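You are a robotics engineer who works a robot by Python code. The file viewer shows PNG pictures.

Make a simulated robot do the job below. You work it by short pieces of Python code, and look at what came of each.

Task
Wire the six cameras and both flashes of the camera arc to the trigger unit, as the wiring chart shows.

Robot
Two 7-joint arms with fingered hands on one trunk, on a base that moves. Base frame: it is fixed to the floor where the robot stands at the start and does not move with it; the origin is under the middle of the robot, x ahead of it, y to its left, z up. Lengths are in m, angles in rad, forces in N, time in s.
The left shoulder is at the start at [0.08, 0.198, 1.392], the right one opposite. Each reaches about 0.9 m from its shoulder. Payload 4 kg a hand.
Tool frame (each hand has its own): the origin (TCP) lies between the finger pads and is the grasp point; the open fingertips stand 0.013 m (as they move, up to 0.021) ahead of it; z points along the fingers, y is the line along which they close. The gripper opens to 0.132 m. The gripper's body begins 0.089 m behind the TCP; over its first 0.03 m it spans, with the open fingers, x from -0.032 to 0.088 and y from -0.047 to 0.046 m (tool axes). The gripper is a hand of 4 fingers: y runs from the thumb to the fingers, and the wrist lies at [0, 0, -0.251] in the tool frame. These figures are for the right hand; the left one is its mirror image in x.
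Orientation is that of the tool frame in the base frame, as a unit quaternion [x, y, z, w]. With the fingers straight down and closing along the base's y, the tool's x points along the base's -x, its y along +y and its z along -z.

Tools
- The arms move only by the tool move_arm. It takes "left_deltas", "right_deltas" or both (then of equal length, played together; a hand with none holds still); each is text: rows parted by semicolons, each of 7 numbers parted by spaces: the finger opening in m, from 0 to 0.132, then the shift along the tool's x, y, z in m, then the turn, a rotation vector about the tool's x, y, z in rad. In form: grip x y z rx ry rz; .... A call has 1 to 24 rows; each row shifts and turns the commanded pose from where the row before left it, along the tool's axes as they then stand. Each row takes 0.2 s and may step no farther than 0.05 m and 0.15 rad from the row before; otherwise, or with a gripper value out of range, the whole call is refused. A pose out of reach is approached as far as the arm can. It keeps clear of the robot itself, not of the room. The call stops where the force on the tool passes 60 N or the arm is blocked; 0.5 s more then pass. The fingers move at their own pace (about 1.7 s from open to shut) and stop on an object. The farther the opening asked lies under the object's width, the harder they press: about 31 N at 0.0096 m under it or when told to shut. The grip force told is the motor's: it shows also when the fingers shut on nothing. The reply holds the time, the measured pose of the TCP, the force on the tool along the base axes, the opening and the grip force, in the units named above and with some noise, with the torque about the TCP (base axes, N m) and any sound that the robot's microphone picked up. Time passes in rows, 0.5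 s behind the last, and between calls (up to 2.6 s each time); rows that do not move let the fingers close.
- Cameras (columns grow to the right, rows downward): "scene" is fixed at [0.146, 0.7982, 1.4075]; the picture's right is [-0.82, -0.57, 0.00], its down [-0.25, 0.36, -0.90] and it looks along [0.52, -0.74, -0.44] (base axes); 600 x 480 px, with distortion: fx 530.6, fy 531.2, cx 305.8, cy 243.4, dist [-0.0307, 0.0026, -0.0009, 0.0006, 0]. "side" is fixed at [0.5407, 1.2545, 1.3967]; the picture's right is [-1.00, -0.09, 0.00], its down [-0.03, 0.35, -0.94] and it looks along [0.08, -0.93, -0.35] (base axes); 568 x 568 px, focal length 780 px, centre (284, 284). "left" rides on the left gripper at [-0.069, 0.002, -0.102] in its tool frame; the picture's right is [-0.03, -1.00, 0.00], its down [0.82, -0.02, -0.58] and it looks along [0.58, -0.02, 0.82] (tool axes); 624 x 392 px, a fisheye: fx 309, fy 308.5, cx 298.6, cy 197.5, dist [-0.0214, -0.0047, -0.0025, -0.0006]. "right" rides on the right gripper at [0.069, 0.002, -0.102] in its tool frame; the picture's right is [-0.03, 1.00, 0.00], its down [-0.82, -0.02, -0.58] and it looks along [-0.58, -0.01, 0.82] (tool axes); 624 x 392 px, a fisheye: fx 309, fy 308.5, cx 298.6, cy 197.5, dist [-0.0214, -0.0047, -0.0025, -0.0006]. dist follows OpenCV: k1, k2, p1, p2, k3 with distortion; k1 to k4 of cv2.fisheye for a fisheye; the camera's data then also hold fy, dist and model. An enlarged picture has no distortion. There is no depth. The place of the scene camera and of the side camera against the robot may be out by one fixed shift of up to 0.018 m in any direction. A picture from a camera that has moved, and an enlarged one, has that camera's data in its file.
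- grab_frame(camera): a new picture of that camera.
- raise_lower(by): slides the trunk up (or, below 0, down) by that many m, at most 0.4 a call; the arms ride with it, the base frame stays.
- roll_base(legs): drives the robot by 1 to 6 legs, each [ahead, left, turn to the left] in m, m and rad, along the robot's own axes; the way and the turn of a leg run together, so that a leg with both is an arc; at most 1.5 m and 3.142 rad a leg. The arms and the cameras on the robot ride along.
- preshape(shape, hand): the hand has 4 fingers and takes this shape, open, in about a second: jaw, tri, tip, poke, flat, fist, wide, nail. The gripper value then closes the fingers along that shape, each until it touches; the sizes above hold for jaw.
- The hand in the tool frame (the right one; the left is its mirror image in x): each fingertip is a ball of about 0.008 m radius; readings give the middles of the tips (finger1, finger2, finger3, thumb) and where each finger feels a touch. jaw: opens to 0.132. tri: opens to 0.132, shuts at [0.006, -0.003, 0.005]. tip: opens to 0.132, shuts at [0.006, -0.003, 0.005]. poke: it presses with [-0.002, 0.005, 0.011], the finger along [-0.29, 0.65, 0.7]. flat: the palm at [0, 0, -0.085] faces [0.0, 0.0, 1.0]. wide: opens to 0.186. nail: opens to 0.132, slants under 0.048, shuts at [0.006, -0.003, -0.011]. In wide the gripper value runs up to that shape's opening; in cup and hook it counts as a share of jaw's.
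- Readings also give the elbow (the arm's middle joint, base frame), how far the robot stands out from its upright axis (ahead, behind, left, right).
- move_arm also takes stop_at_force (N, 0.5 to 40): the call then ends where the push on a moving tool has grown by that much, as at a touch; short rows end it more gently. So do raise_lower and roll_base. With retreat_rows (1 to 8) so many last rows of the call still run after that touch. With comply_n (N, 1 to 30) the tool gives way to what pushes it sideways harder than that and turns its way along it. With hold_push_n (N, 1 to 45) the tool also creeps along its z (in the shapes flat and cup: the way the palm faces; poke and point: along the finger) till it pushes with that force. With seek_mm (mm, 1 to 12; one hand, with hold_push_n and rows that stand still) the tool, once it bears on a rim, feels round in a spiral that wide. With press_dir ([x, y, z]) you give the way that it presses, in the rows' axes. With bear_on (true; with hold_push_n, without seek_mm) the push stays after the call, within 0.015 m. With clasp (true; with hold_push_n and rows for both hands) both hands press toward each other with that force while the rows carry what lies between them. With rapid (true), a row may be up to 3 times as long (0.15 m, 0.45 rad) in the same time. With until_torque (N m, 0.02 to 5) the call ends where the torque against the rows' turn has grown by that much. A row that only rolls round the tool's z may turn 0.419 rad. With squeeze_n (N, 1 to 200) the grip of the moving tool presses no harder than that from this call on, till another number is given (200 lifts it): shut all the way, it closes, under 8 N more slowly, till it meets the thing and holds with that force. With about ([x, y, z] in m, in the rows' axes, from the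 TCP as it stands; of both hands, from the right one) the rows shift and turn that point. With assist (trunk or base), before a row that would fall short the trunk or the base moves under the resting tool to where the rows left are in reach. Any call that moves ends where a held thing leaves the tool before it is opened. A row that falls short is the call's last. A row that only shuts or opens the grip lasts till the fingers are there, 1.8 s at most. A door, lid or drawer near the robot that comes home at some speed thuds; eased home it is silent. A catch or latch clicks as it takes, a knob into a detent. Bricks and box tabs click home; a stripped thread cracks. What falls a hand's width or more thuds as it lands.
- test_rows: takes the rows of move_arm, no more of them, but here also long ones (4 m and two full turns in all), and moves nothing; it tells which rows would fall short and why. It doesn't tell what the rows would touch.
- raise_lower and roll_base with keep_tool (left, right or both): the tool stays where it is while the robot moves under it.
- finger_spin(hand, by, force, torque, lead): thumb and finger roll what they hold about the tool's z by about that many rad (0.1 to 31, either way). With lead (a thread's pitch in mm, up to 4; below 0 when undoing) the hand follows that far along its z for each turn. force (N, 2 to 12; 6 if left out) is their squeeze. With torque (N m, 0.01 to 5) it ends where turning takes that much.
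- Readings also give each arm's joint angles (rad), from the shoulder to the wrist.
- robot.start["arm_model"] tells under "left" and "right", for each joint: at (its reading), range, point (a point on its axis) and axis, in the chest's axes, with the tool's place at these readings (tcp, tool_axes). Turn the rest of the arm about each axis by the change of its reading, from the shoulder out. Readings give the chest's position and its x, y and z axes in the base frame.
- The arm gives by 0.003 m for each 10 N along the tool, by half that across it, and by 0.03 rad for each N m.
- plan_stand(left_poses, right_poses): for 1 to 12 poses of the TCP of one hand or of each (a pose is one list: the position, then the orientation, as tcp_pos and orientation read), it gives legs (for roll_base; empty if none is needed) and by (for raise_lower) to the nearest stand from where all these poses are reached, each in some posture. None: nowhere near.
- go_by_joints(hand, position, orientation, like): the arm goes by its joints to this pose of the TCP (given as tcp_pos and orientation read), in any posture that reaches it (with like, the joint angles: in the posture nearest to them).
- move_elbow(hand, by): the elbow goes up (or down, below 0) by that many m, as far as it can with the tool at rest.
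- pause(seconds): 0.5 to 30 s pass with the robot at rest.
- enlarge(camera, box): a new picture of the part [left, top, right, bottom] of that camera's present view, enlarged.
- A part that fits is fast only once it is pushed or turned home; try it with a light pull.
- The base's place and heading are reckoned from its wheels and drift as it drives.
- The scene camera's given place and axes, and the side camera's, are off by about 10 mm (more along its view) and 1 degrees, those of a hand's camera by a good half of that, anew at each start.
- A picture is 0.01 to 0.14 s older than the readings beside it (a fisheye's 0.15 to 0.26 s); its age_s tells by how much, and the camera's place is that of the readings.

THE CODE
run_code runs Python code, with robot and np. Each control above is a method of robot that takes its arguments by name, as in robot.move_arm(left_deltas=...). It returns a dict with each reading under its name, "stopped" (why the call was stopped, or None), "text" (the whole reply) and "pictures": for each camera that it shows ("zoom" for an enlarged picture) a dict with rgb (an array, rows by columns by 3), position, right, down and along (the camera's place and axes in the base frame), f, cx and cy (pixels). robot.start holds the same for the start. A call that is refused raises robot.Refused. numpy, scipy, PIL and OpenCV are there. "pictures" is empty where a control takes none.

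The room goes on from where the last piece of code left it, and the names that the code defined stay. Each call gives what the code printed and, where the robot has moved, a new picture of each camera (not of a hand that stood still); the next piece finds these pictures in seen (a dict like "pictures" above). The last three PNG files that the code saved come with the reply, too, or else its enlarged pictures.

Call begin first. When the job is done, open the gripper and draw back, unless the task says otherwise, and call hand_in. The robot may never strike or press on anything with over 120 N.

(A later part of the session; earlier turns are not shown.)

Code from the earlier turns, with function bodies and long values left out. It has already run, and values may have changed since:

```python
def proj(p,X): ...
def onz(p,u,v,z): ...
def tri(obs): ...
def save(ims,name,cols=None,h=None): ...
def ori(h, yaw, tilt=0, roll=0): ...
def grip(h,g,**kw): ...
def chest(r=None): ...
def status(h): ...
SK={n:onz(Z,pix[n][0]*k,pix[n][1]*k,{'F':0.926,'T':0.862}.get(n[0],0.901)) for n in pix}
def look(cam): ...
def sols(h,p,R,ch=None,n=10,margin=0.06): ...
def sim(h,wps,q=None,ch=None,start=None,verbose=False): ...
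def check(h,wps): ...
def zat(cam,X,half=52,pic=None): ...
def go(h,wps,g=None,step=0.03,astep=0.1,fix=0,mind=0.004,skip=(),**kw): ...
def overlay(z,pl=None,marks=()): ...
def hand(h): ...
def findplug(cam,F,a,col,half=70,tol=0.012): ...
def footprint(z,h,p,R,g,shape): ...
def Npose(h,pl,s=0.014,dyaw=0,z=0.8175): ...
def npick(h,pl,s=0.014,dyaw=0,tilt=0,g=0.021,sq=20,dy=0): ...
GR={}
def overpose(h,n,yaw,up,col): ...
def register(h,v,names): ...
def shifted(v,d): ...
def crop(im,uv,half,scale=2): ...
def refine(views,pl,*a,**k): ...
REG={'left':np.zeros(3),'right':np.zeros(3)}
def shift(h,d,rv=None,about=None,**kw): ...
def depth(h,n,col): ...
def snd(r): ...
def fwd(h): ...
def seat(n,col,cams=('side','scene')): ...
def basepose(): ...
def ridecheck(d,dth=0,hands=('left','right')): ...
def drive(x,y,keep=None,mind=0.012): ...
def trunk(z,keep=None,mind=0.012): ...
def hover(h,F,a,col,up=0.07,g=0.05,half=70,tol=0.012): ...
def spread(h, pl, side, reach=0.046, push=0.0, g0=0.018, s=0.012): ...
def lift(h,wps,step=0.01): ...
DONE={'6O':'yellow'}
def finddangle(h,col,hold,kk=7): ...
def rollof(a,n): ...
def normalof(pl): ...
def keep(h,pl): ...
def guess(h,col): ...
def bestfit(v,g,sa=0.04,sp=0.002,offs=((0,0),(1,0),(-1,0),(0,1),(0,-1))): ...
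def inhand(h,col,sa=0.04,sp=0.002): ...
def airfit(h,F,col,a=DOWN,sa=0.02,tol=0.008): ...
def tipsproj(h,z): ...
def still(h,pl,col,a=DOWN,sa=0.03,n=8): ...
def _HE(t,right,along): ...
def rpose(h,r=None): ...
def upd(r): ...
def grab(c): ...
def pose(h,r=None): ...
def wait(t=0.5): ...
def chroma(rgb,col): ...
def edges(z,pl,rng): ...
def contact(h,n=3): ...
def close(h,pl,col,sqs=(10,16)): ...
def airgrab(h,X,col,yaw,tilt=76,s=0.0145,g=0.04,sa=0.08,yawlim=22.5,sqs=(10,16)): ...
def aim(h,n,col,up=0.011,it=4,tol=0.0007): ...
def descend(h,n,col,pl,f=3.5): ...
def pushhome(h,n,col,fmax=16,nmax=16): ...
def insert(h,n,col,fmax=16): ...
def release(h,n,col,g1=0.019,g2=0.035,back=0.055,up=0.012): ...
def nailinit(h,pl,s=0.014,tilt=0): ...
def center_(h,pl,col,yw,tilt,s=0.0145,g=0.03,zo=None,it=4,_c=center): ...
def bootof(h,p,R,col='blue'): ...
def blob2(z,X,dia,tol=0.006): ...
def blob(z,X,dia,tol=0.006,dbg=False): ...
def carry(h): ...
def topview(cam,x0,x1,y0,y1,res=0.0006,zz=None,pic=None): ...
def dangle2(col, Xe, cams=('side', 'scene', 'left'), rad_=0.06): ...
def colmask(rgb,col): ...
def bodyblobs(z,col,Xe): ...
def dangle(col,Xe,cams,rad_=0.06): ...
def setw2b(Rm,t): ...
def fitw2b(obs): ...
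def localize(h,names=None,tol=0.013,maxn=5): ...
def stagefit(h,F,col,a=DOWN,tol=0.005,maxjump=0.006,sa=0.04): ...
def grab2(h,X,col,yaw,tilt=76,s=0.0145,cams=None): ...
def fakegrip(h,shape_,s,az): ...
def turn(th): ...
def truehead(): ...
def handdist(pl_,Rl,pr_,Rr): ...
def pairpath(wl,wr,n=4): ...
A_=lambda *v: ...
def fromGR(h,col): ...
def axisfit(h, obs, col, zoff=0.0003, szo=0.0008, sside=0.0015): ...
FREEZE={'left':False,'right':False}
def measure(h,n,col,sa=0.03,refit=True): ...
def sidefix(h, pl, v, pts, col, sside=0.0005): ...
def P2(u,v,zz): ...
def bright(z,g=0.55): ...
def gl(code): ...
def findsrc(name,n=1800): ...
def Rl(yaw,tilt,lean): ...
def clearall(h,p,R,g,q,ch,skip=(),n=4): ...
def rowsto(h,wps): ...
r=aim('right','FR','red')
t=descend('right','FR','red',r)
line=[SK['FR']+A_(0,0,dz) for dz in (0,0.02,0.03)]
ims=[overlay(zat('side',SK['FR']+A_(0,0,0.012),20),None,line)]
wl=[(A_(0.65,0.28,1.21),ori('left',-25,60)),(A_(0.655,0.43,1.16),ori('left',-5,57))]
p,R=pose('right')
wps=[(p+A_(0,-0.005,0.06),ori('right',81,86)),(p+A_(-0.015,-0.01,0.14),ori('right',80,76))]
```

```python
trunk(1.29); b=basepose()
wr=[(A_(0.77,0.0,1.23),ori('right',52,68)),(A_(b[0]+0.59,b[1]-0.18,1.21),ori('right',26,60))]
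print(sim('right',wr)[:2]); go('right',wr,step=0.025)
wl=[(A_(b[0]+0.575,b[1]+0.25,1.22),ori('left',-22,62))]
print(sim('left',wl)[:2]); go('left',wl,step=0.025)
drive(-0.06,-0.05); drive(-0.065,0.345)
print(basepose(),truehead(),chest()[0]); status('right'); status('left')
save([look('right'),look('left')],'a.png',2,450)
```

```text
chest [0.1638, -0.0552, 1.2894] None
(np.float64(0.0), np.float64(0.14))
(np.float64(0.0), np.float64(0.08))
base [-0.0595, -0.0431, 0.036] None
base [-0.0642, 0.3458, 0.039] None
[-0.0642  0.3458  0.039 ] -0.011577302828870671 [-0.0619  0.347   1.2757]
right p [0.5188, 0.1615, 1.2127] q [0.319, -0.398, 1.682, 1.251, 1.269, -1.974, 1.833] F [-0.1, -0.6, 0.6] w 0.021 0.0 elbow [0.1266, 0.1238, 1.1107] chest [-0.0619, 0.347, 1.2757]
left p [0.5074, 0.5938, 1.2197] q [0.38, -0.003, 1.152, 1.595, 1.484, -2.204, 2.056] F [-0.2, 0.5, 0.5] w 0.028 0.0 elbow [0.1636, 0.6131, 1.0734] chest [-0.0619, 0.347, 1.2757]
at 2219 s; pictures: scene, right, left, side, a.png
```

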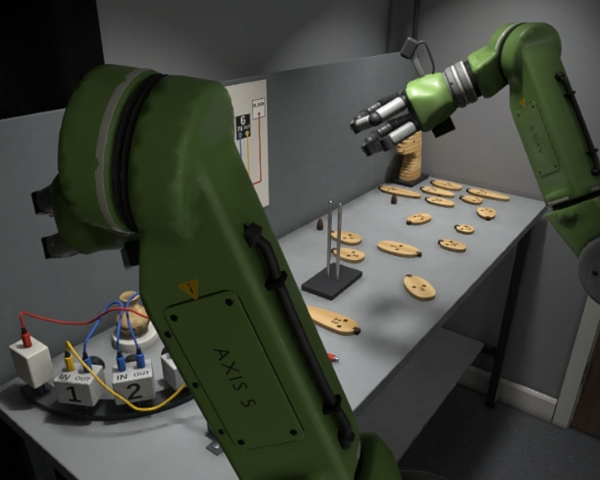

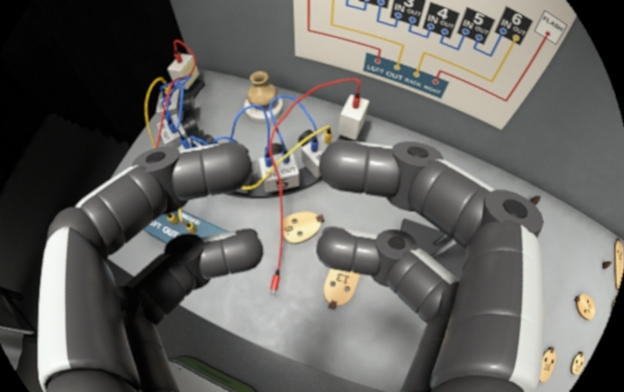

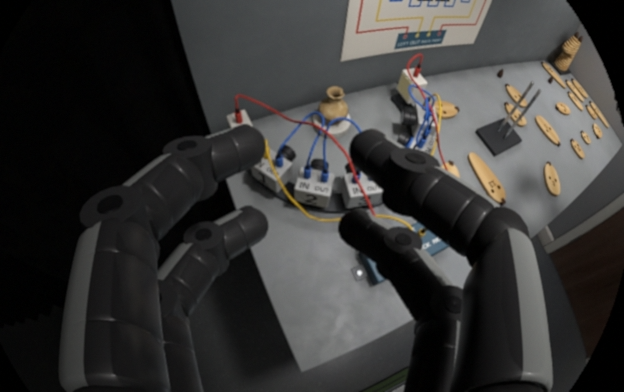

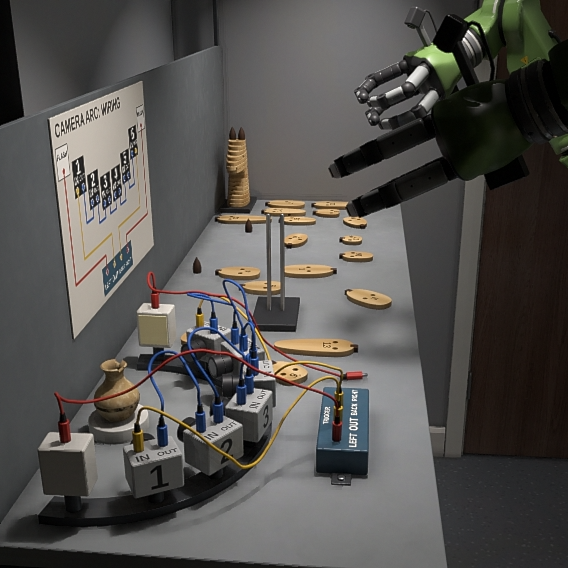

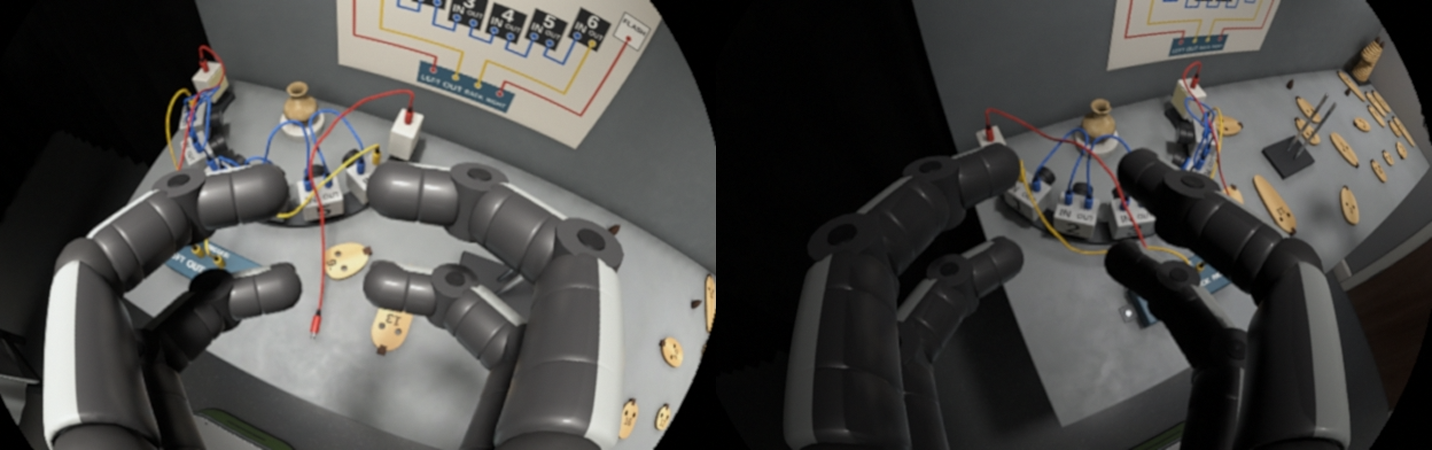

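```python
z_=look('right'); Ff=onz(z_,274.5,289,0.827); Rr=onz(z_,277,275,0.827); aa=(Ff-Rr)/np.linalg.norm(Ff-Rr); print(Ff,aa,np.linalg.norm(Ff-Rr))
wps=[(A_(0.505,0.24,1.03),ori('right',18,18))]
print(sim('right',wps)[:2]); go('right',wps,step=0.02); wait(0.5)
print(localize('right',['TR'],tol=0.02), SK['TR'])
pl=findplug('right',Ff,aa,'red',tol=0.015)
save([overlay(zat('right',SK['TR'],40),None,[SK['TR']]),overlay(pl['z'],pl),footprint(zat('right',pl['F'],130),'right',*Npose('right',pl,0.015),0.021,'nail')],'a.png',3,560)
```

```text
[0.517  0.2084 0.827 ] [-0.9612 -0.2759  0.    ] 0.023251783788350737
(np.float64(0.0), np.float64(0.13))
localize ['TR'] shift mm [ 1.9 -0.2  0. ] rot 0.0 res 0.0 total rot 2.9
True [0.5419 0.3242 0.8575]
plug [0.516  0.2051 0.827 ] 13.3 cost 4.5 [250]
at 2222 s; pictures: scene, right, side, a.png
```

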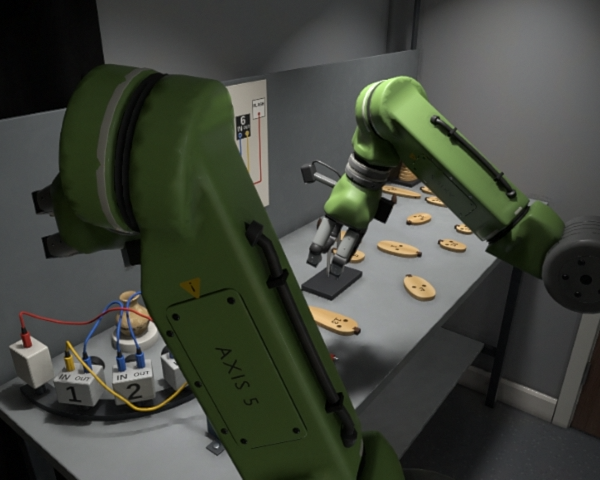

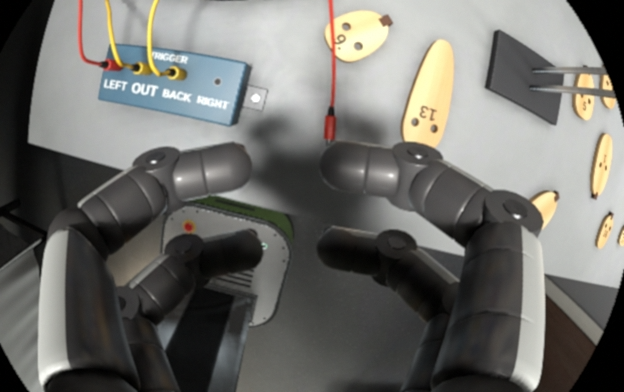

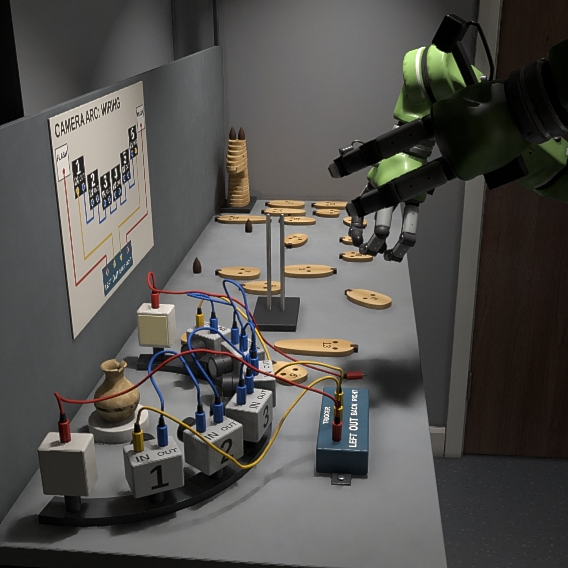

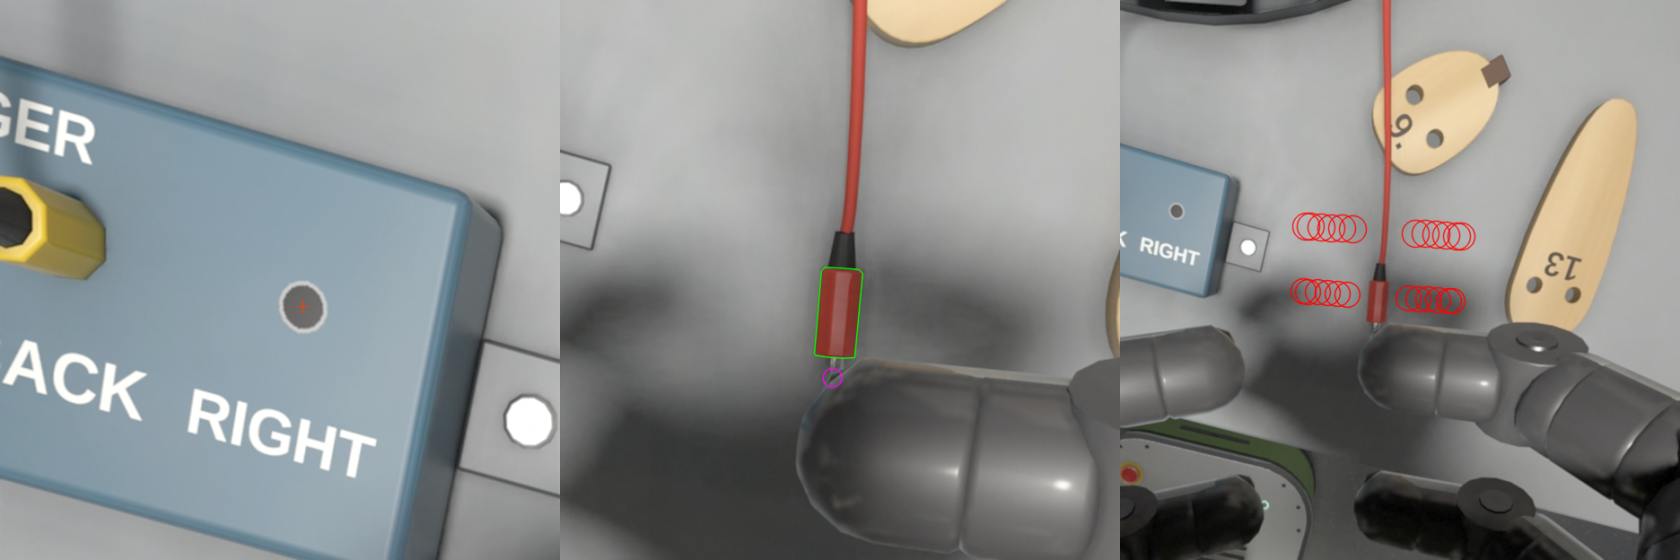

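```python
pl=hover('right',pl['F'],pl['a'],'red',up=0.08,g=0.02)
npick('right',pl,s=0.015,dyaw=1)
im=nailinit('right',pl,0.015)
plg=fromGR('right','red')
save([im,overlay(zat('side',plg['F'],30),plg),look('right')],'a.png',3,500)
```

```text
off target right [0.0059 0.0084]
plug [0.5169 0.2045 0.827 ] 13.5 cost 9.9 [365]
at [0.548  0.2125 0.8252] want [0.5489 0.2125 0.8175]
down [0.5491 0.2113 0.8172] [-0.7, 0.6, 3.5] [[0.0177, 0.0183, -0.0027], [-0.0189, 0.0164, -0.0033], [-0.0187, -0.0162, -0.0034], None]
right w 0.0043 f 4.9 tips [[-0.0179, 0.012, -0.0117], [-0.0183, -0.0118, -0.0117]] touch [[0.018, 0.0055, -0.0044], [-0.018, 0.0057, -0.0109], [-0.0187, -0.0057, -0.0098], [0.0187, -0.0082, -0.0034]] F [-0.09, -0.11, 3.71]
right w 0.0042 f 5.0 tips [[-0.0179, 0.012, -0.0117], [-0.018, -0.0125, -0.0116]] touch [None, [-0.0175, 0.006, -0.0111], [-0.0184, -0.0061, -0.0102], None] F [0.4, -0.2, -0.8]
right w 0.0039 f 19.9 tips [[-0.0187, 0.0106, -0.0125], [-0.0178, -0.01, -0.0122]] touch [None, [-0.0182, 0.0052, -0.0117], [-0.0192, -0.0053, -0.0104], None] F [0.06, 0.32, -0.01]
right F [0.5129 0.2037 0.8489] tilt 90.7 a [-0.979 -0.203  0.012] roll 36 cost 34.8 [99] | s 18.9 off [-0.  -0.1  1.7] at [-0.999 -0.041 -0.016]
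   good 69
at 2235 s; pictures: scene, right, side, a.png
```

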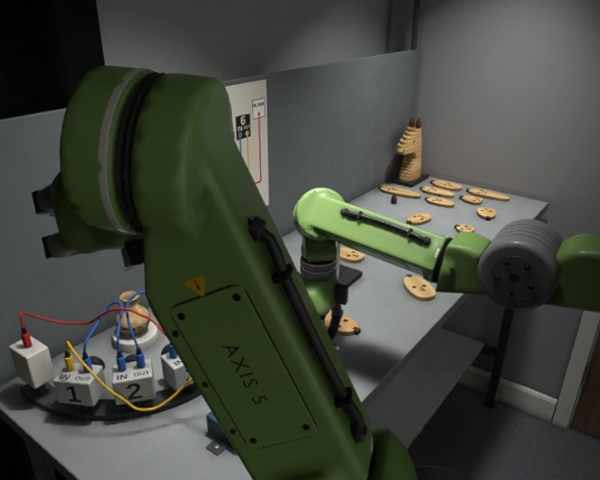

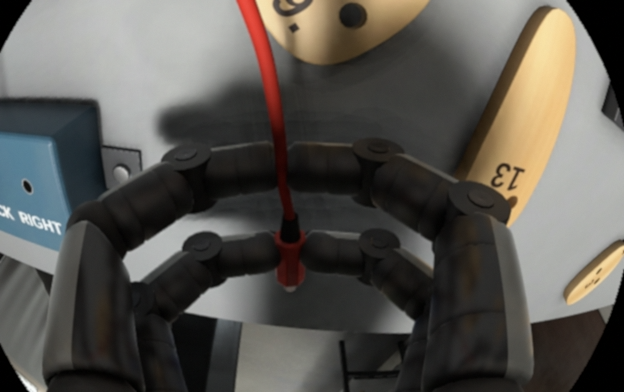

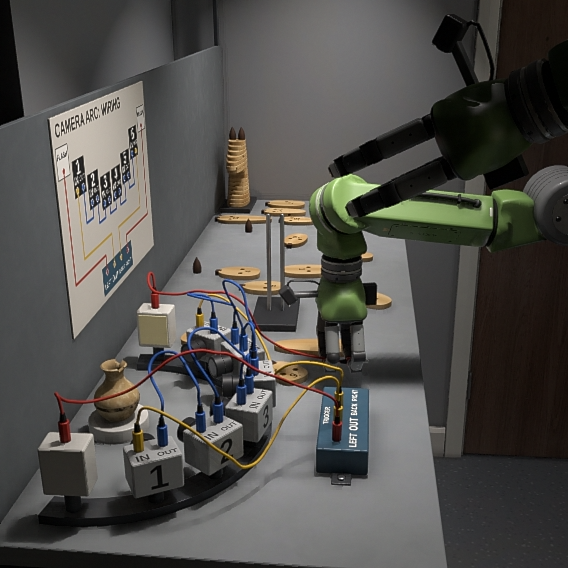

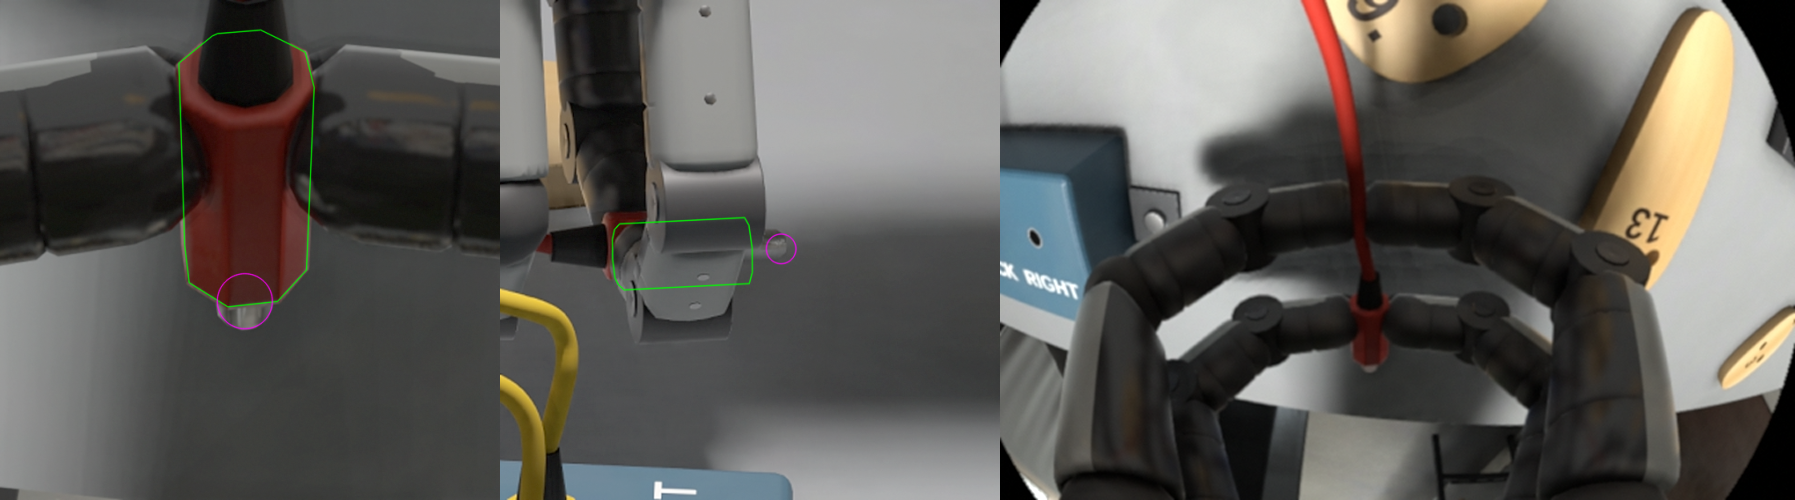

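```python
Ft,at=GR['right']; v_=Ft-A_(0.069,0.002,-0.102); v_/=np.linalg.norm(v_)
GR['right']=(Ft-0.0022*v_,at); print(GR['right'])
for yw in (32,38,44):
    p,R=overpose('right','TR',yw,-0.01,'red')[:2]; s=sols('right',p,R)
    print(yw,[ (np.round(q,2).tolist(),clearall('right',p,R,0.02,q,chest(),skip=('TR',),n=4)) for q in s[:1]])
p,R=overpose('right','TR',38,0.04,'red')[:2]
wps=[(A_(0.548,0.222,0.90),ori('right',18,18)),(A_(0.548,0.255,0.955),ori('right',27,55)),(A_(0.548,0.295,0.96),ori('right',36,82)),(p,R)]
print(sim('right',wps,verbose=True)[:2],check('right',wps))
lift('right',wps[:3],step=0.01); wait(0.5)
pl=inhand('right','red'); plg=fromGR('right','red')
save([overlay(pl['z'],pl),overlay(zat('side',pl['F'],30),plg),zat('side',A_(0.68,0.27,0.92),130)],'a.png',3,600)
```

```text
(array([-0.0352, -0.0008, -0.0111]), array([-0.999 , -0.0412, -0.0157]))
32 [([-0.1, -0.3, 0.5, 1.25, 2.01, -0.51, -0.24], [(0.0059, 'plugTB', 2), (0.0063, 'trig', 6), (0.0107, 'bootTB', 2), (0.0153, 'cabY', 2)])]
38 [([-0.03, -0.3, 0.59, 1.14, 2.0, -0.71, -0.14], [(0.0065, 'trig', 5), (0.0089, 'plugTB', 2), (0.0136, 'bootTB', 2), (0.0179, 'cabY', 1)])]
44 [([0.03, -0.26, 0.61, 1.06, 2.0, -0.9, -0.05], [(0.0065, 'trig', 5), (0.0116, 'plugTB', 1), (0.0161, 'bootTB', 1), (0.0203, 'cabY', 1)])]
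   0.0 [-0.06 -0.08  1.2   0.79  0.71 -1.96  2.01]
   0.0 [ 0.01 -0.44  1.    1.44  0.78 -1.33  1.49]
   0.0 [ 0.05 -0.34  0.57  1.56  1.32 -0.85  0.72]
   0.0 [-0.03 -0.2   0.32  1.52  1.67 -0.69  0.24]
(np.float64(0.0), np.float64(0.26)) True
off target right [0.0043 0.0057]
right w 0.0032 f 19.7 tips [[-0.0187, 0.0106, -0.0125], [-0.0178, -0.01, -0.0122]] touch [None, [-0.018, 0.0057, -0.0106], [-0.0196, -0.0062, -0.0113], None] F [0.6, -0.3, 0.0]
right F [0.5393 0.2889 0.9224] tilt 9.2 a [-0.147 -0.065 -0.987] roll 2 cost 38.6 [110] | s 19.8 off [-0.1 -0.2  3.3] at [-0.999 -0.033 -0.02 ]
   good 78
at 2243 s; pictures: scene, right, side, a.png
```

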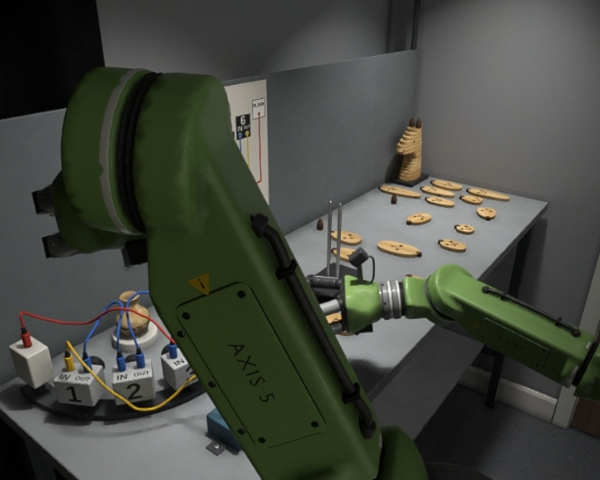

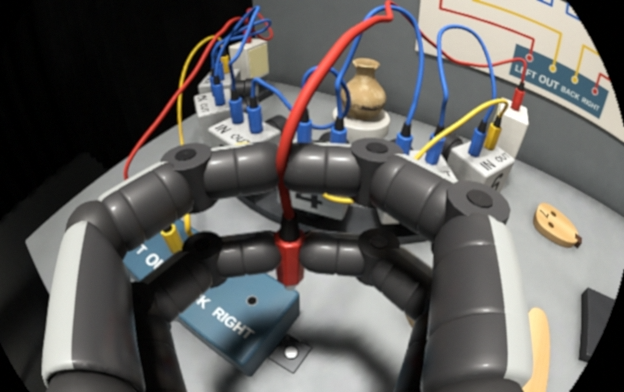

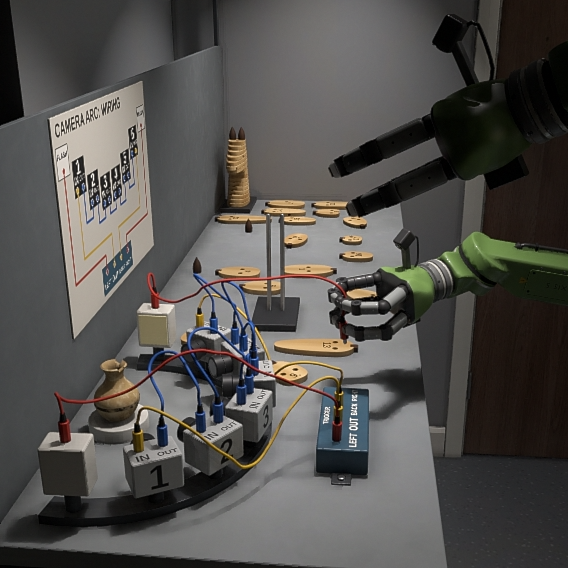

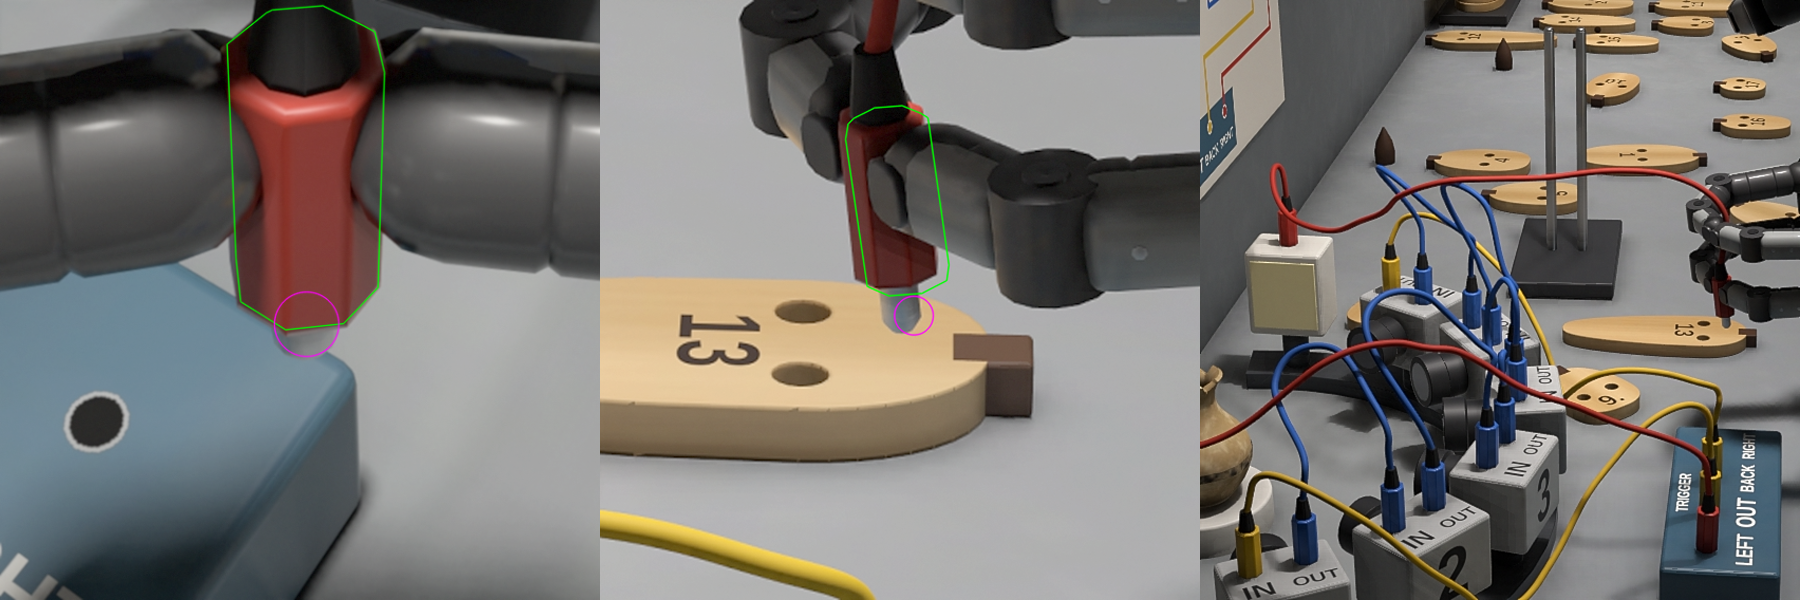

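```python
zl=pl['z']; kk=624/600; zs_=zat('side',pl['F'],30); ks=568/600
Xh=onz(zl,97*kk,421*kk,SK['TR'][2]); reg=SK['TR']-Xh; print('reg',reg*1000)
zl2=dict(zl); zl2['position']=zl['position']+reg
p,R=pose('right'); out={}
for nm,X0,uv in (('F',pl['F'],(296,275)),('rear',pl['F']-pl['a']*0.024,(280,113))):
    u_=proj(zl,X0); X,e=tri([(zl2,u_[0],u_[1]),(zs_,uv[0]*ks,uv[1]*ks)]); out[nm]=R.T@(X-reg-p); print(nm,e,out[nm])
print(GR['right'],pl['Ft'],pl['at'],(out['F']-out['rear'])/np.linalg.norm(out['F']-out['rear']))
save([overlay(zs_,None,[pl['F']+reg,pl['F']-pl['a']*0.024+reg])],'a.png',1,600)
```

```text
reg [1.3333 0.0922 0.    ]
F [0.0001, 0.0001] [-0.0349 -0.0008 -0.0107]
rear [0.0001, 0.0001] [-0.0102  0.0002 -0.0116]
(array([-0.0352, -0.0008, -0.0111]), array([-0.999 , -0.0412, -0.0157])) [-0.0378 -0.0009 -0.0081] [-0.9992 -0.0335 -0.0198] [-0.9985 -0.0393  0.037 ]
at 2243 s; pictures: a.png
```

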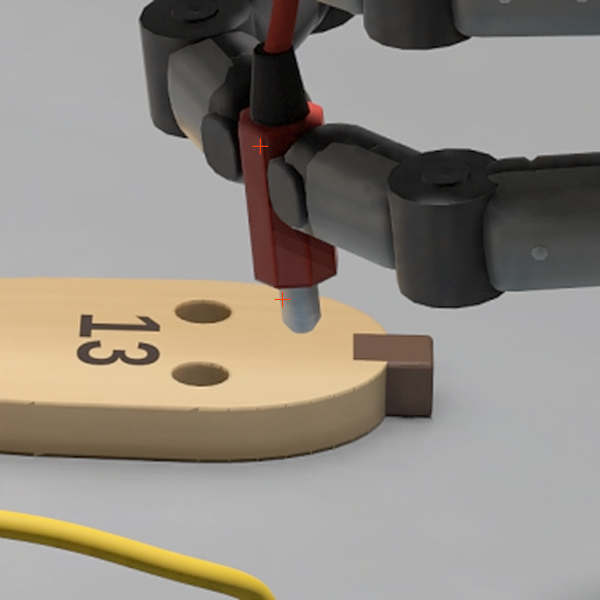

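```python
at_=A_(-0.999,-0.038,0.018); GR['right']=(A_(-0.0349,-0.0008,-0.0107),at_/np.linalg.norm(at_)); FREEZE['right']=True
wps=[overpose('right','TR',41,0.04,'red')[:2],overpose('right','TR',41,0.018,'red')[:2]]
go('right',wps,step=0.008,astep=0.06,mind=0.002); hand('right')
r=aim('right','TR','red')
plg=fromGR('right','red'); line=[SK['TR']+A_(0,0,dz) for dz in (0,0.005,0.011,0.02,0.03,0.044)]
save([overlay(bright(zat('right',plg['tip'],45),0.7),plg,[SK['TR']-REG['right']]),overlay(zat('side',SK['TR']+A_(0,0,0.015),22),None,line)],'a.png',2,624); print(r['e'])
```

```text
right w 0.0002 f 20.6 tips [[-0.0177, 0.0112, -0.0124], [-0.0178, -0.01, -0.0122]] touch [None, [-0.0176, 0.0064, -0.01], [-0.0189, -0.0052, -0.0102], None] F [-0.6, 0.3, -0.7]
  reg [2.5 0.3 1.3] tip-socket mm [ 0.9 -1.2 19.1] tilt 0.2
  reg [1.5 1.6 1.5] tip-socket mm [-0.5  1.  10.2] tilt 0.3
  reg [2.1 0.5 1.3] tip-socket mm [ 0.4 -0.1 10.5] tilt 0.2
[ 0.0004 -0.0001  0.0105]
at 2248 s; pictures: scene, right, side, a.png
```

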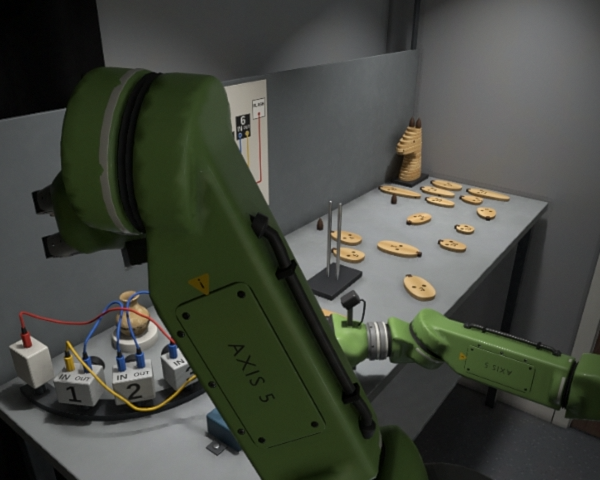

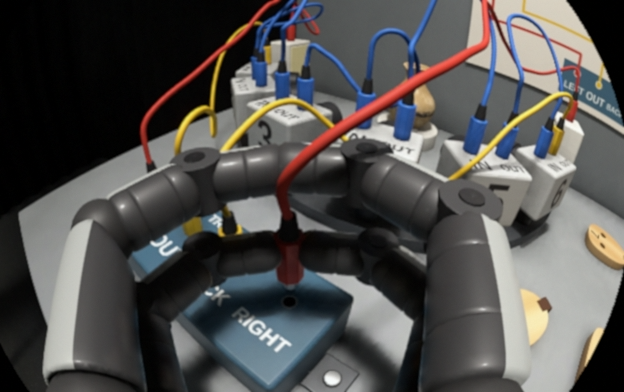

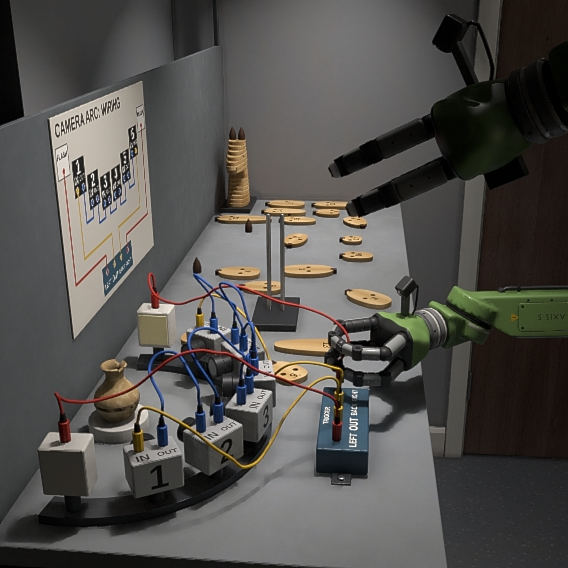

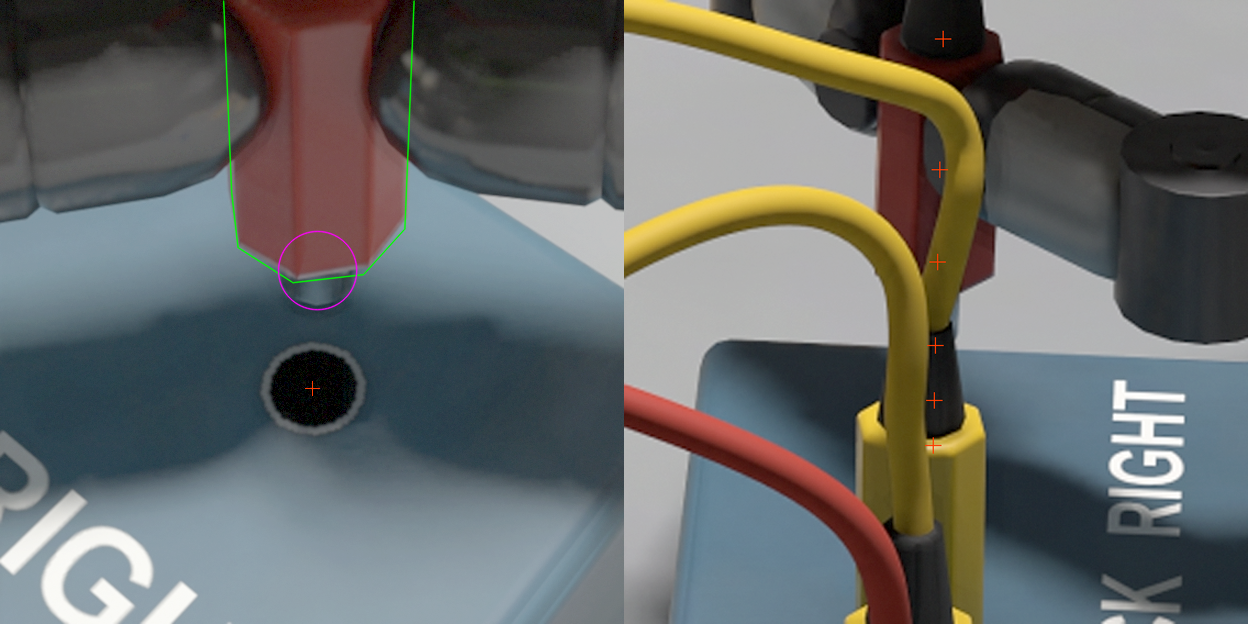

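```python
t=descend('right','TR','red',r)
plg=fromGR('right','red')
save([overlay(bright(zat('right',plg['tip'],45),0.7),plg,[SK['TR']-REG['right']]),overlay(zat('side',SK['TR']+A_(0,0,0.015),22),None,line)],'a.png',2,624)
```

```text
STOPPED stopped in row 12 (right hand): the force on the tool changed by as much as was asked; the commanded pose now lies on the row's line, as far along as the tool got
  tip [ 0.2 -1.  -3.4] F [-0.7, 0.0, 0.4] []
at 2251 s; pictures: scene, right, side, a.png
```

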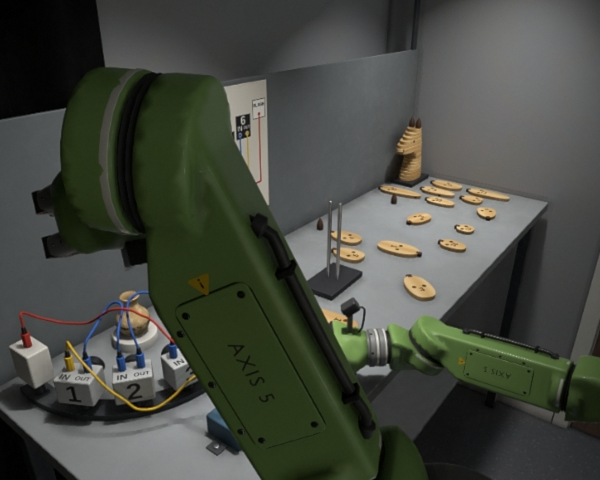

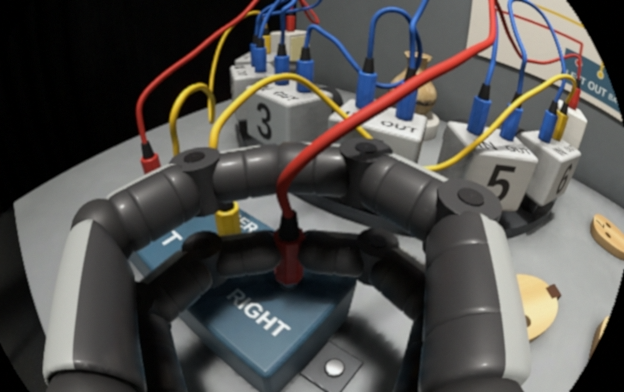

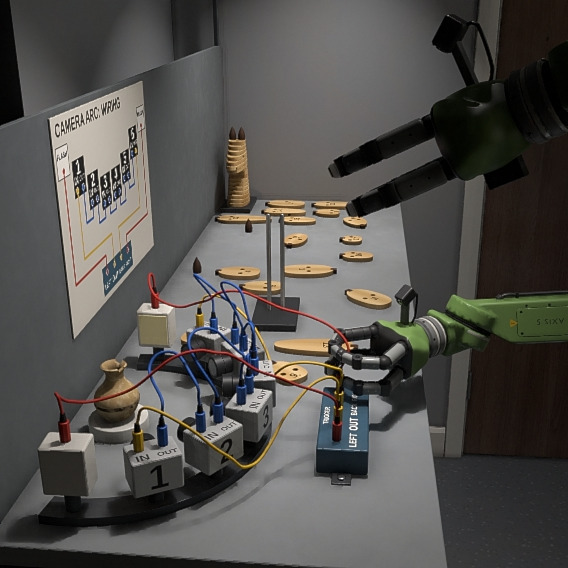

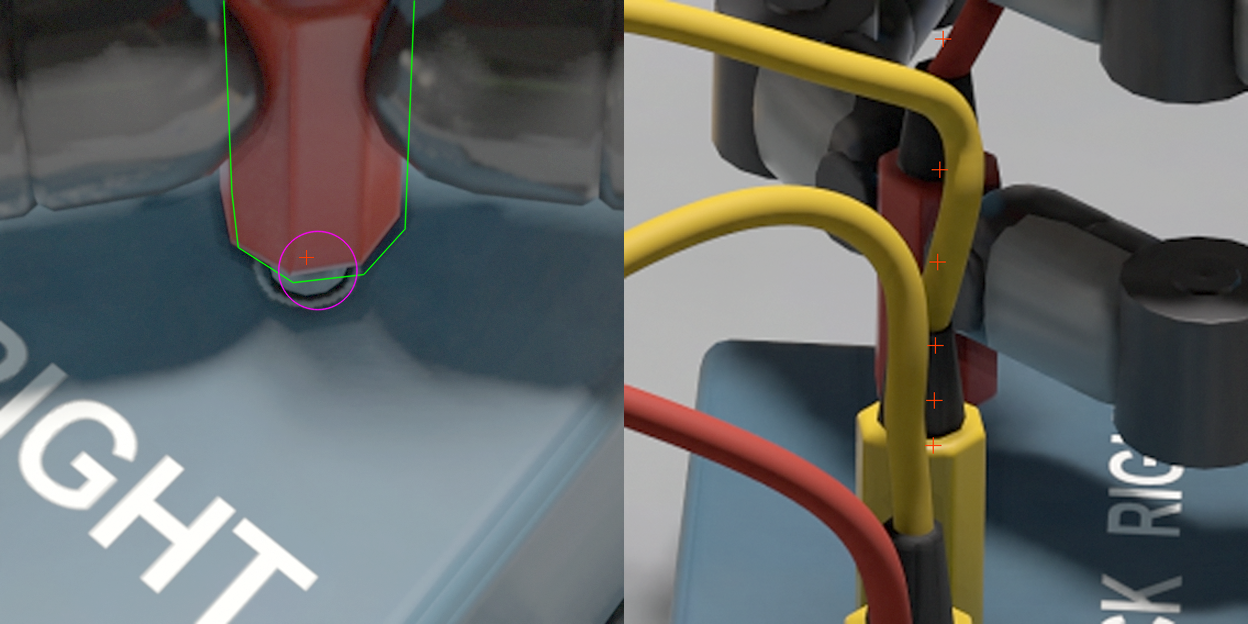

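```python
ok=pushhome('right','TR','red',16); print(ok)
plg=fromGR('right','red')
save([overlay(bright(zat('right',plg['tip'],45),0.7),plg),overlay(zat('side',SK['TR']+A_(0,0,0.015),22),None,line)],'a.png',2,624)
```

```text
push [(np.float64(3.2), ''), (np.float64(5.1), ''), (np.float64(6.0), ''), (np.float64(7.3), ''), (np.float64(8.5), ''), (np.float64(9.9), ''), (np.float64(8.4), 'snap'), (np.float64(7.5), ''), (np.float64(9.8), '')] tip [  0.5  -0.8 -10.3] F [-1.75  1.    9.76]
  back [np.float64(6.5), np.float64(2.3), np.float64(-1.2)] tip [ 0.5 -1.8 -9.8] []
right w 0.0002 f 20.5 tips [[-0.0174, 0.0107, -0.012], [-0.0175, -0.0097, -0.0111]] touch [None, [-0.0183, 0.0058, -0.0087], [-0.0192, -0.0059, -0.0088], None] F [0.76, 0.08, -1.23]
True
at 2260 s; pictures: scene, right, side, a.png
```

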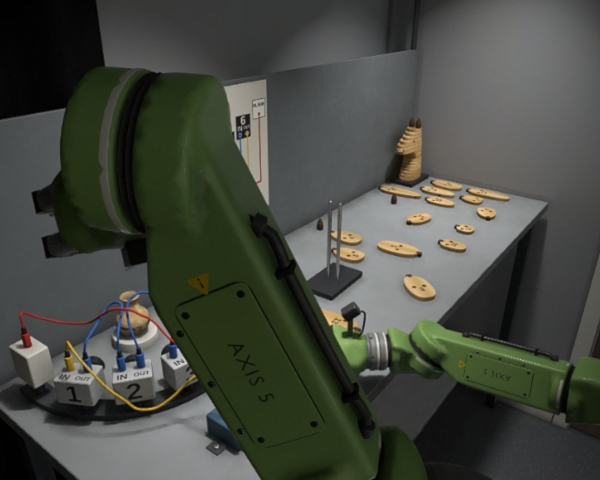

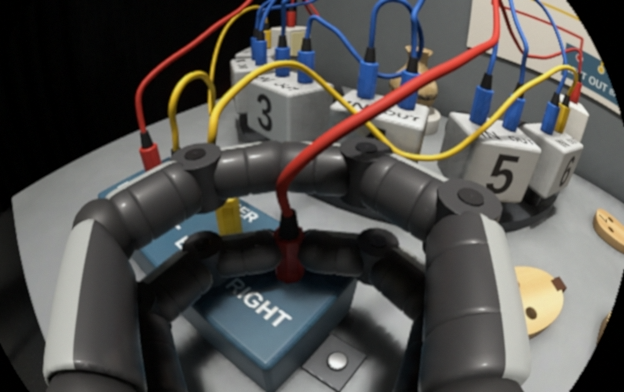

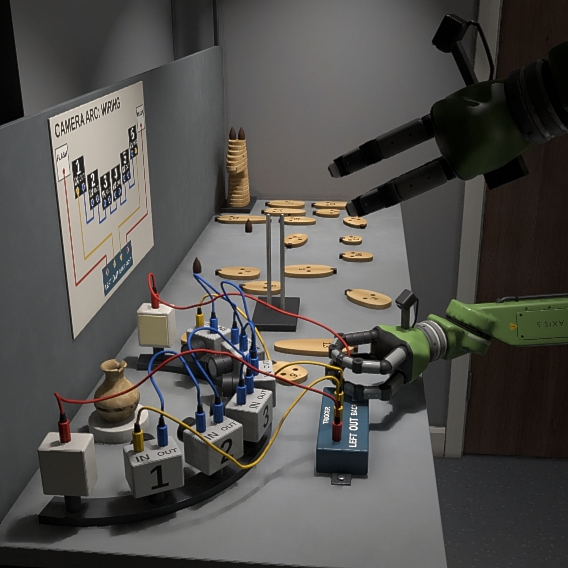

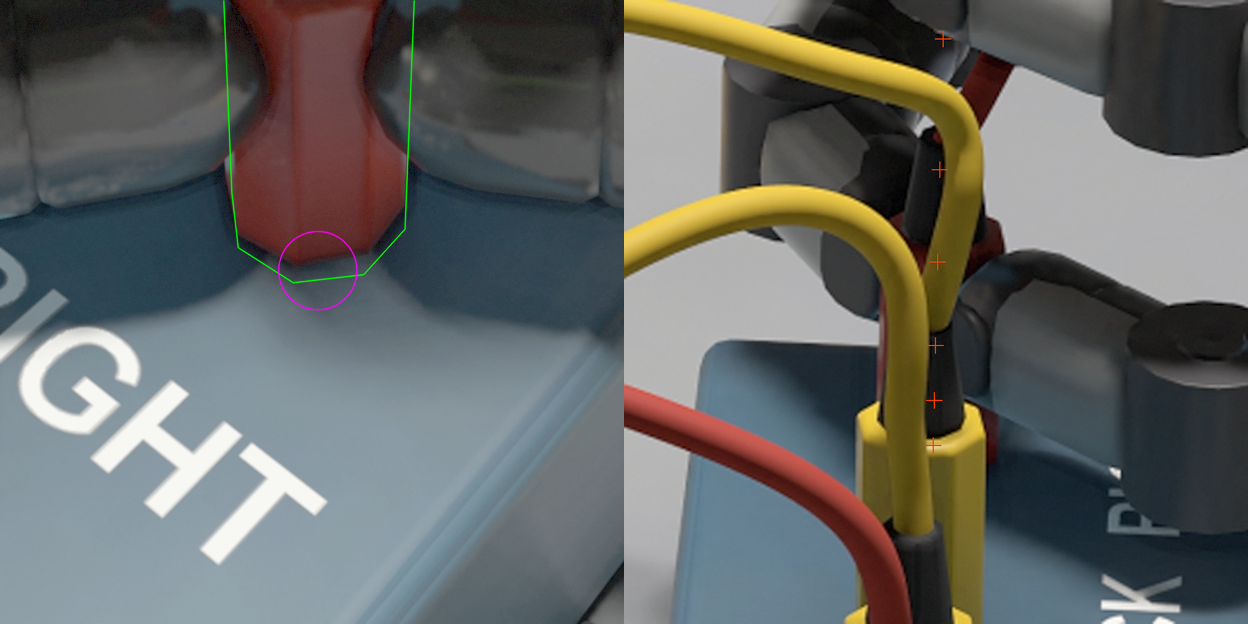

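```python
release('right','TR','red',g1=0.018,g2=0.018,back=0.05,up=0.014); FREEZE['right']=False
p,R=pose('right')
wps=[(p+A_(0.0,-0.01,0.05),ori('right',40,80)),(A_(0.52,0.22,1.10),ori('right',30,60))]
print(sim('right',wps)[:2]); go('right',wps,step=0.015,skip=('cabY',))
drive(-0.07,0.05)
print(DONE)
a=zat('scene',A_(0.69,0.37,0.90),185); b=zat('side',A_(0.69,0.40,0.90),185)
save([a,b],'a.png',2,800)
```

```text
released [-0.2, -0.8, -1.2] []
(np.float64(0.0), np.float64(0.27))
base [-0.0675, 0.0457, 0.052] None
{'6O': 'yellow', '1I': 'yellow', '1O': 'blue', '2I': 'blue', '2O': 'blue', '3I': 'blue', '6I': 'blue', '5O': 'blue', '5I': 'blue', '4O': 'blue', '3O': 'blue', '4I': 'blue', 'TB': 'yellow', 'TO': 'yellow', 'FL': 'red', 'TL': 'red', 'FR': 'red', 'TR': 'red'}
at 2269 s; pictures: scene, right, left, side, a.png
```

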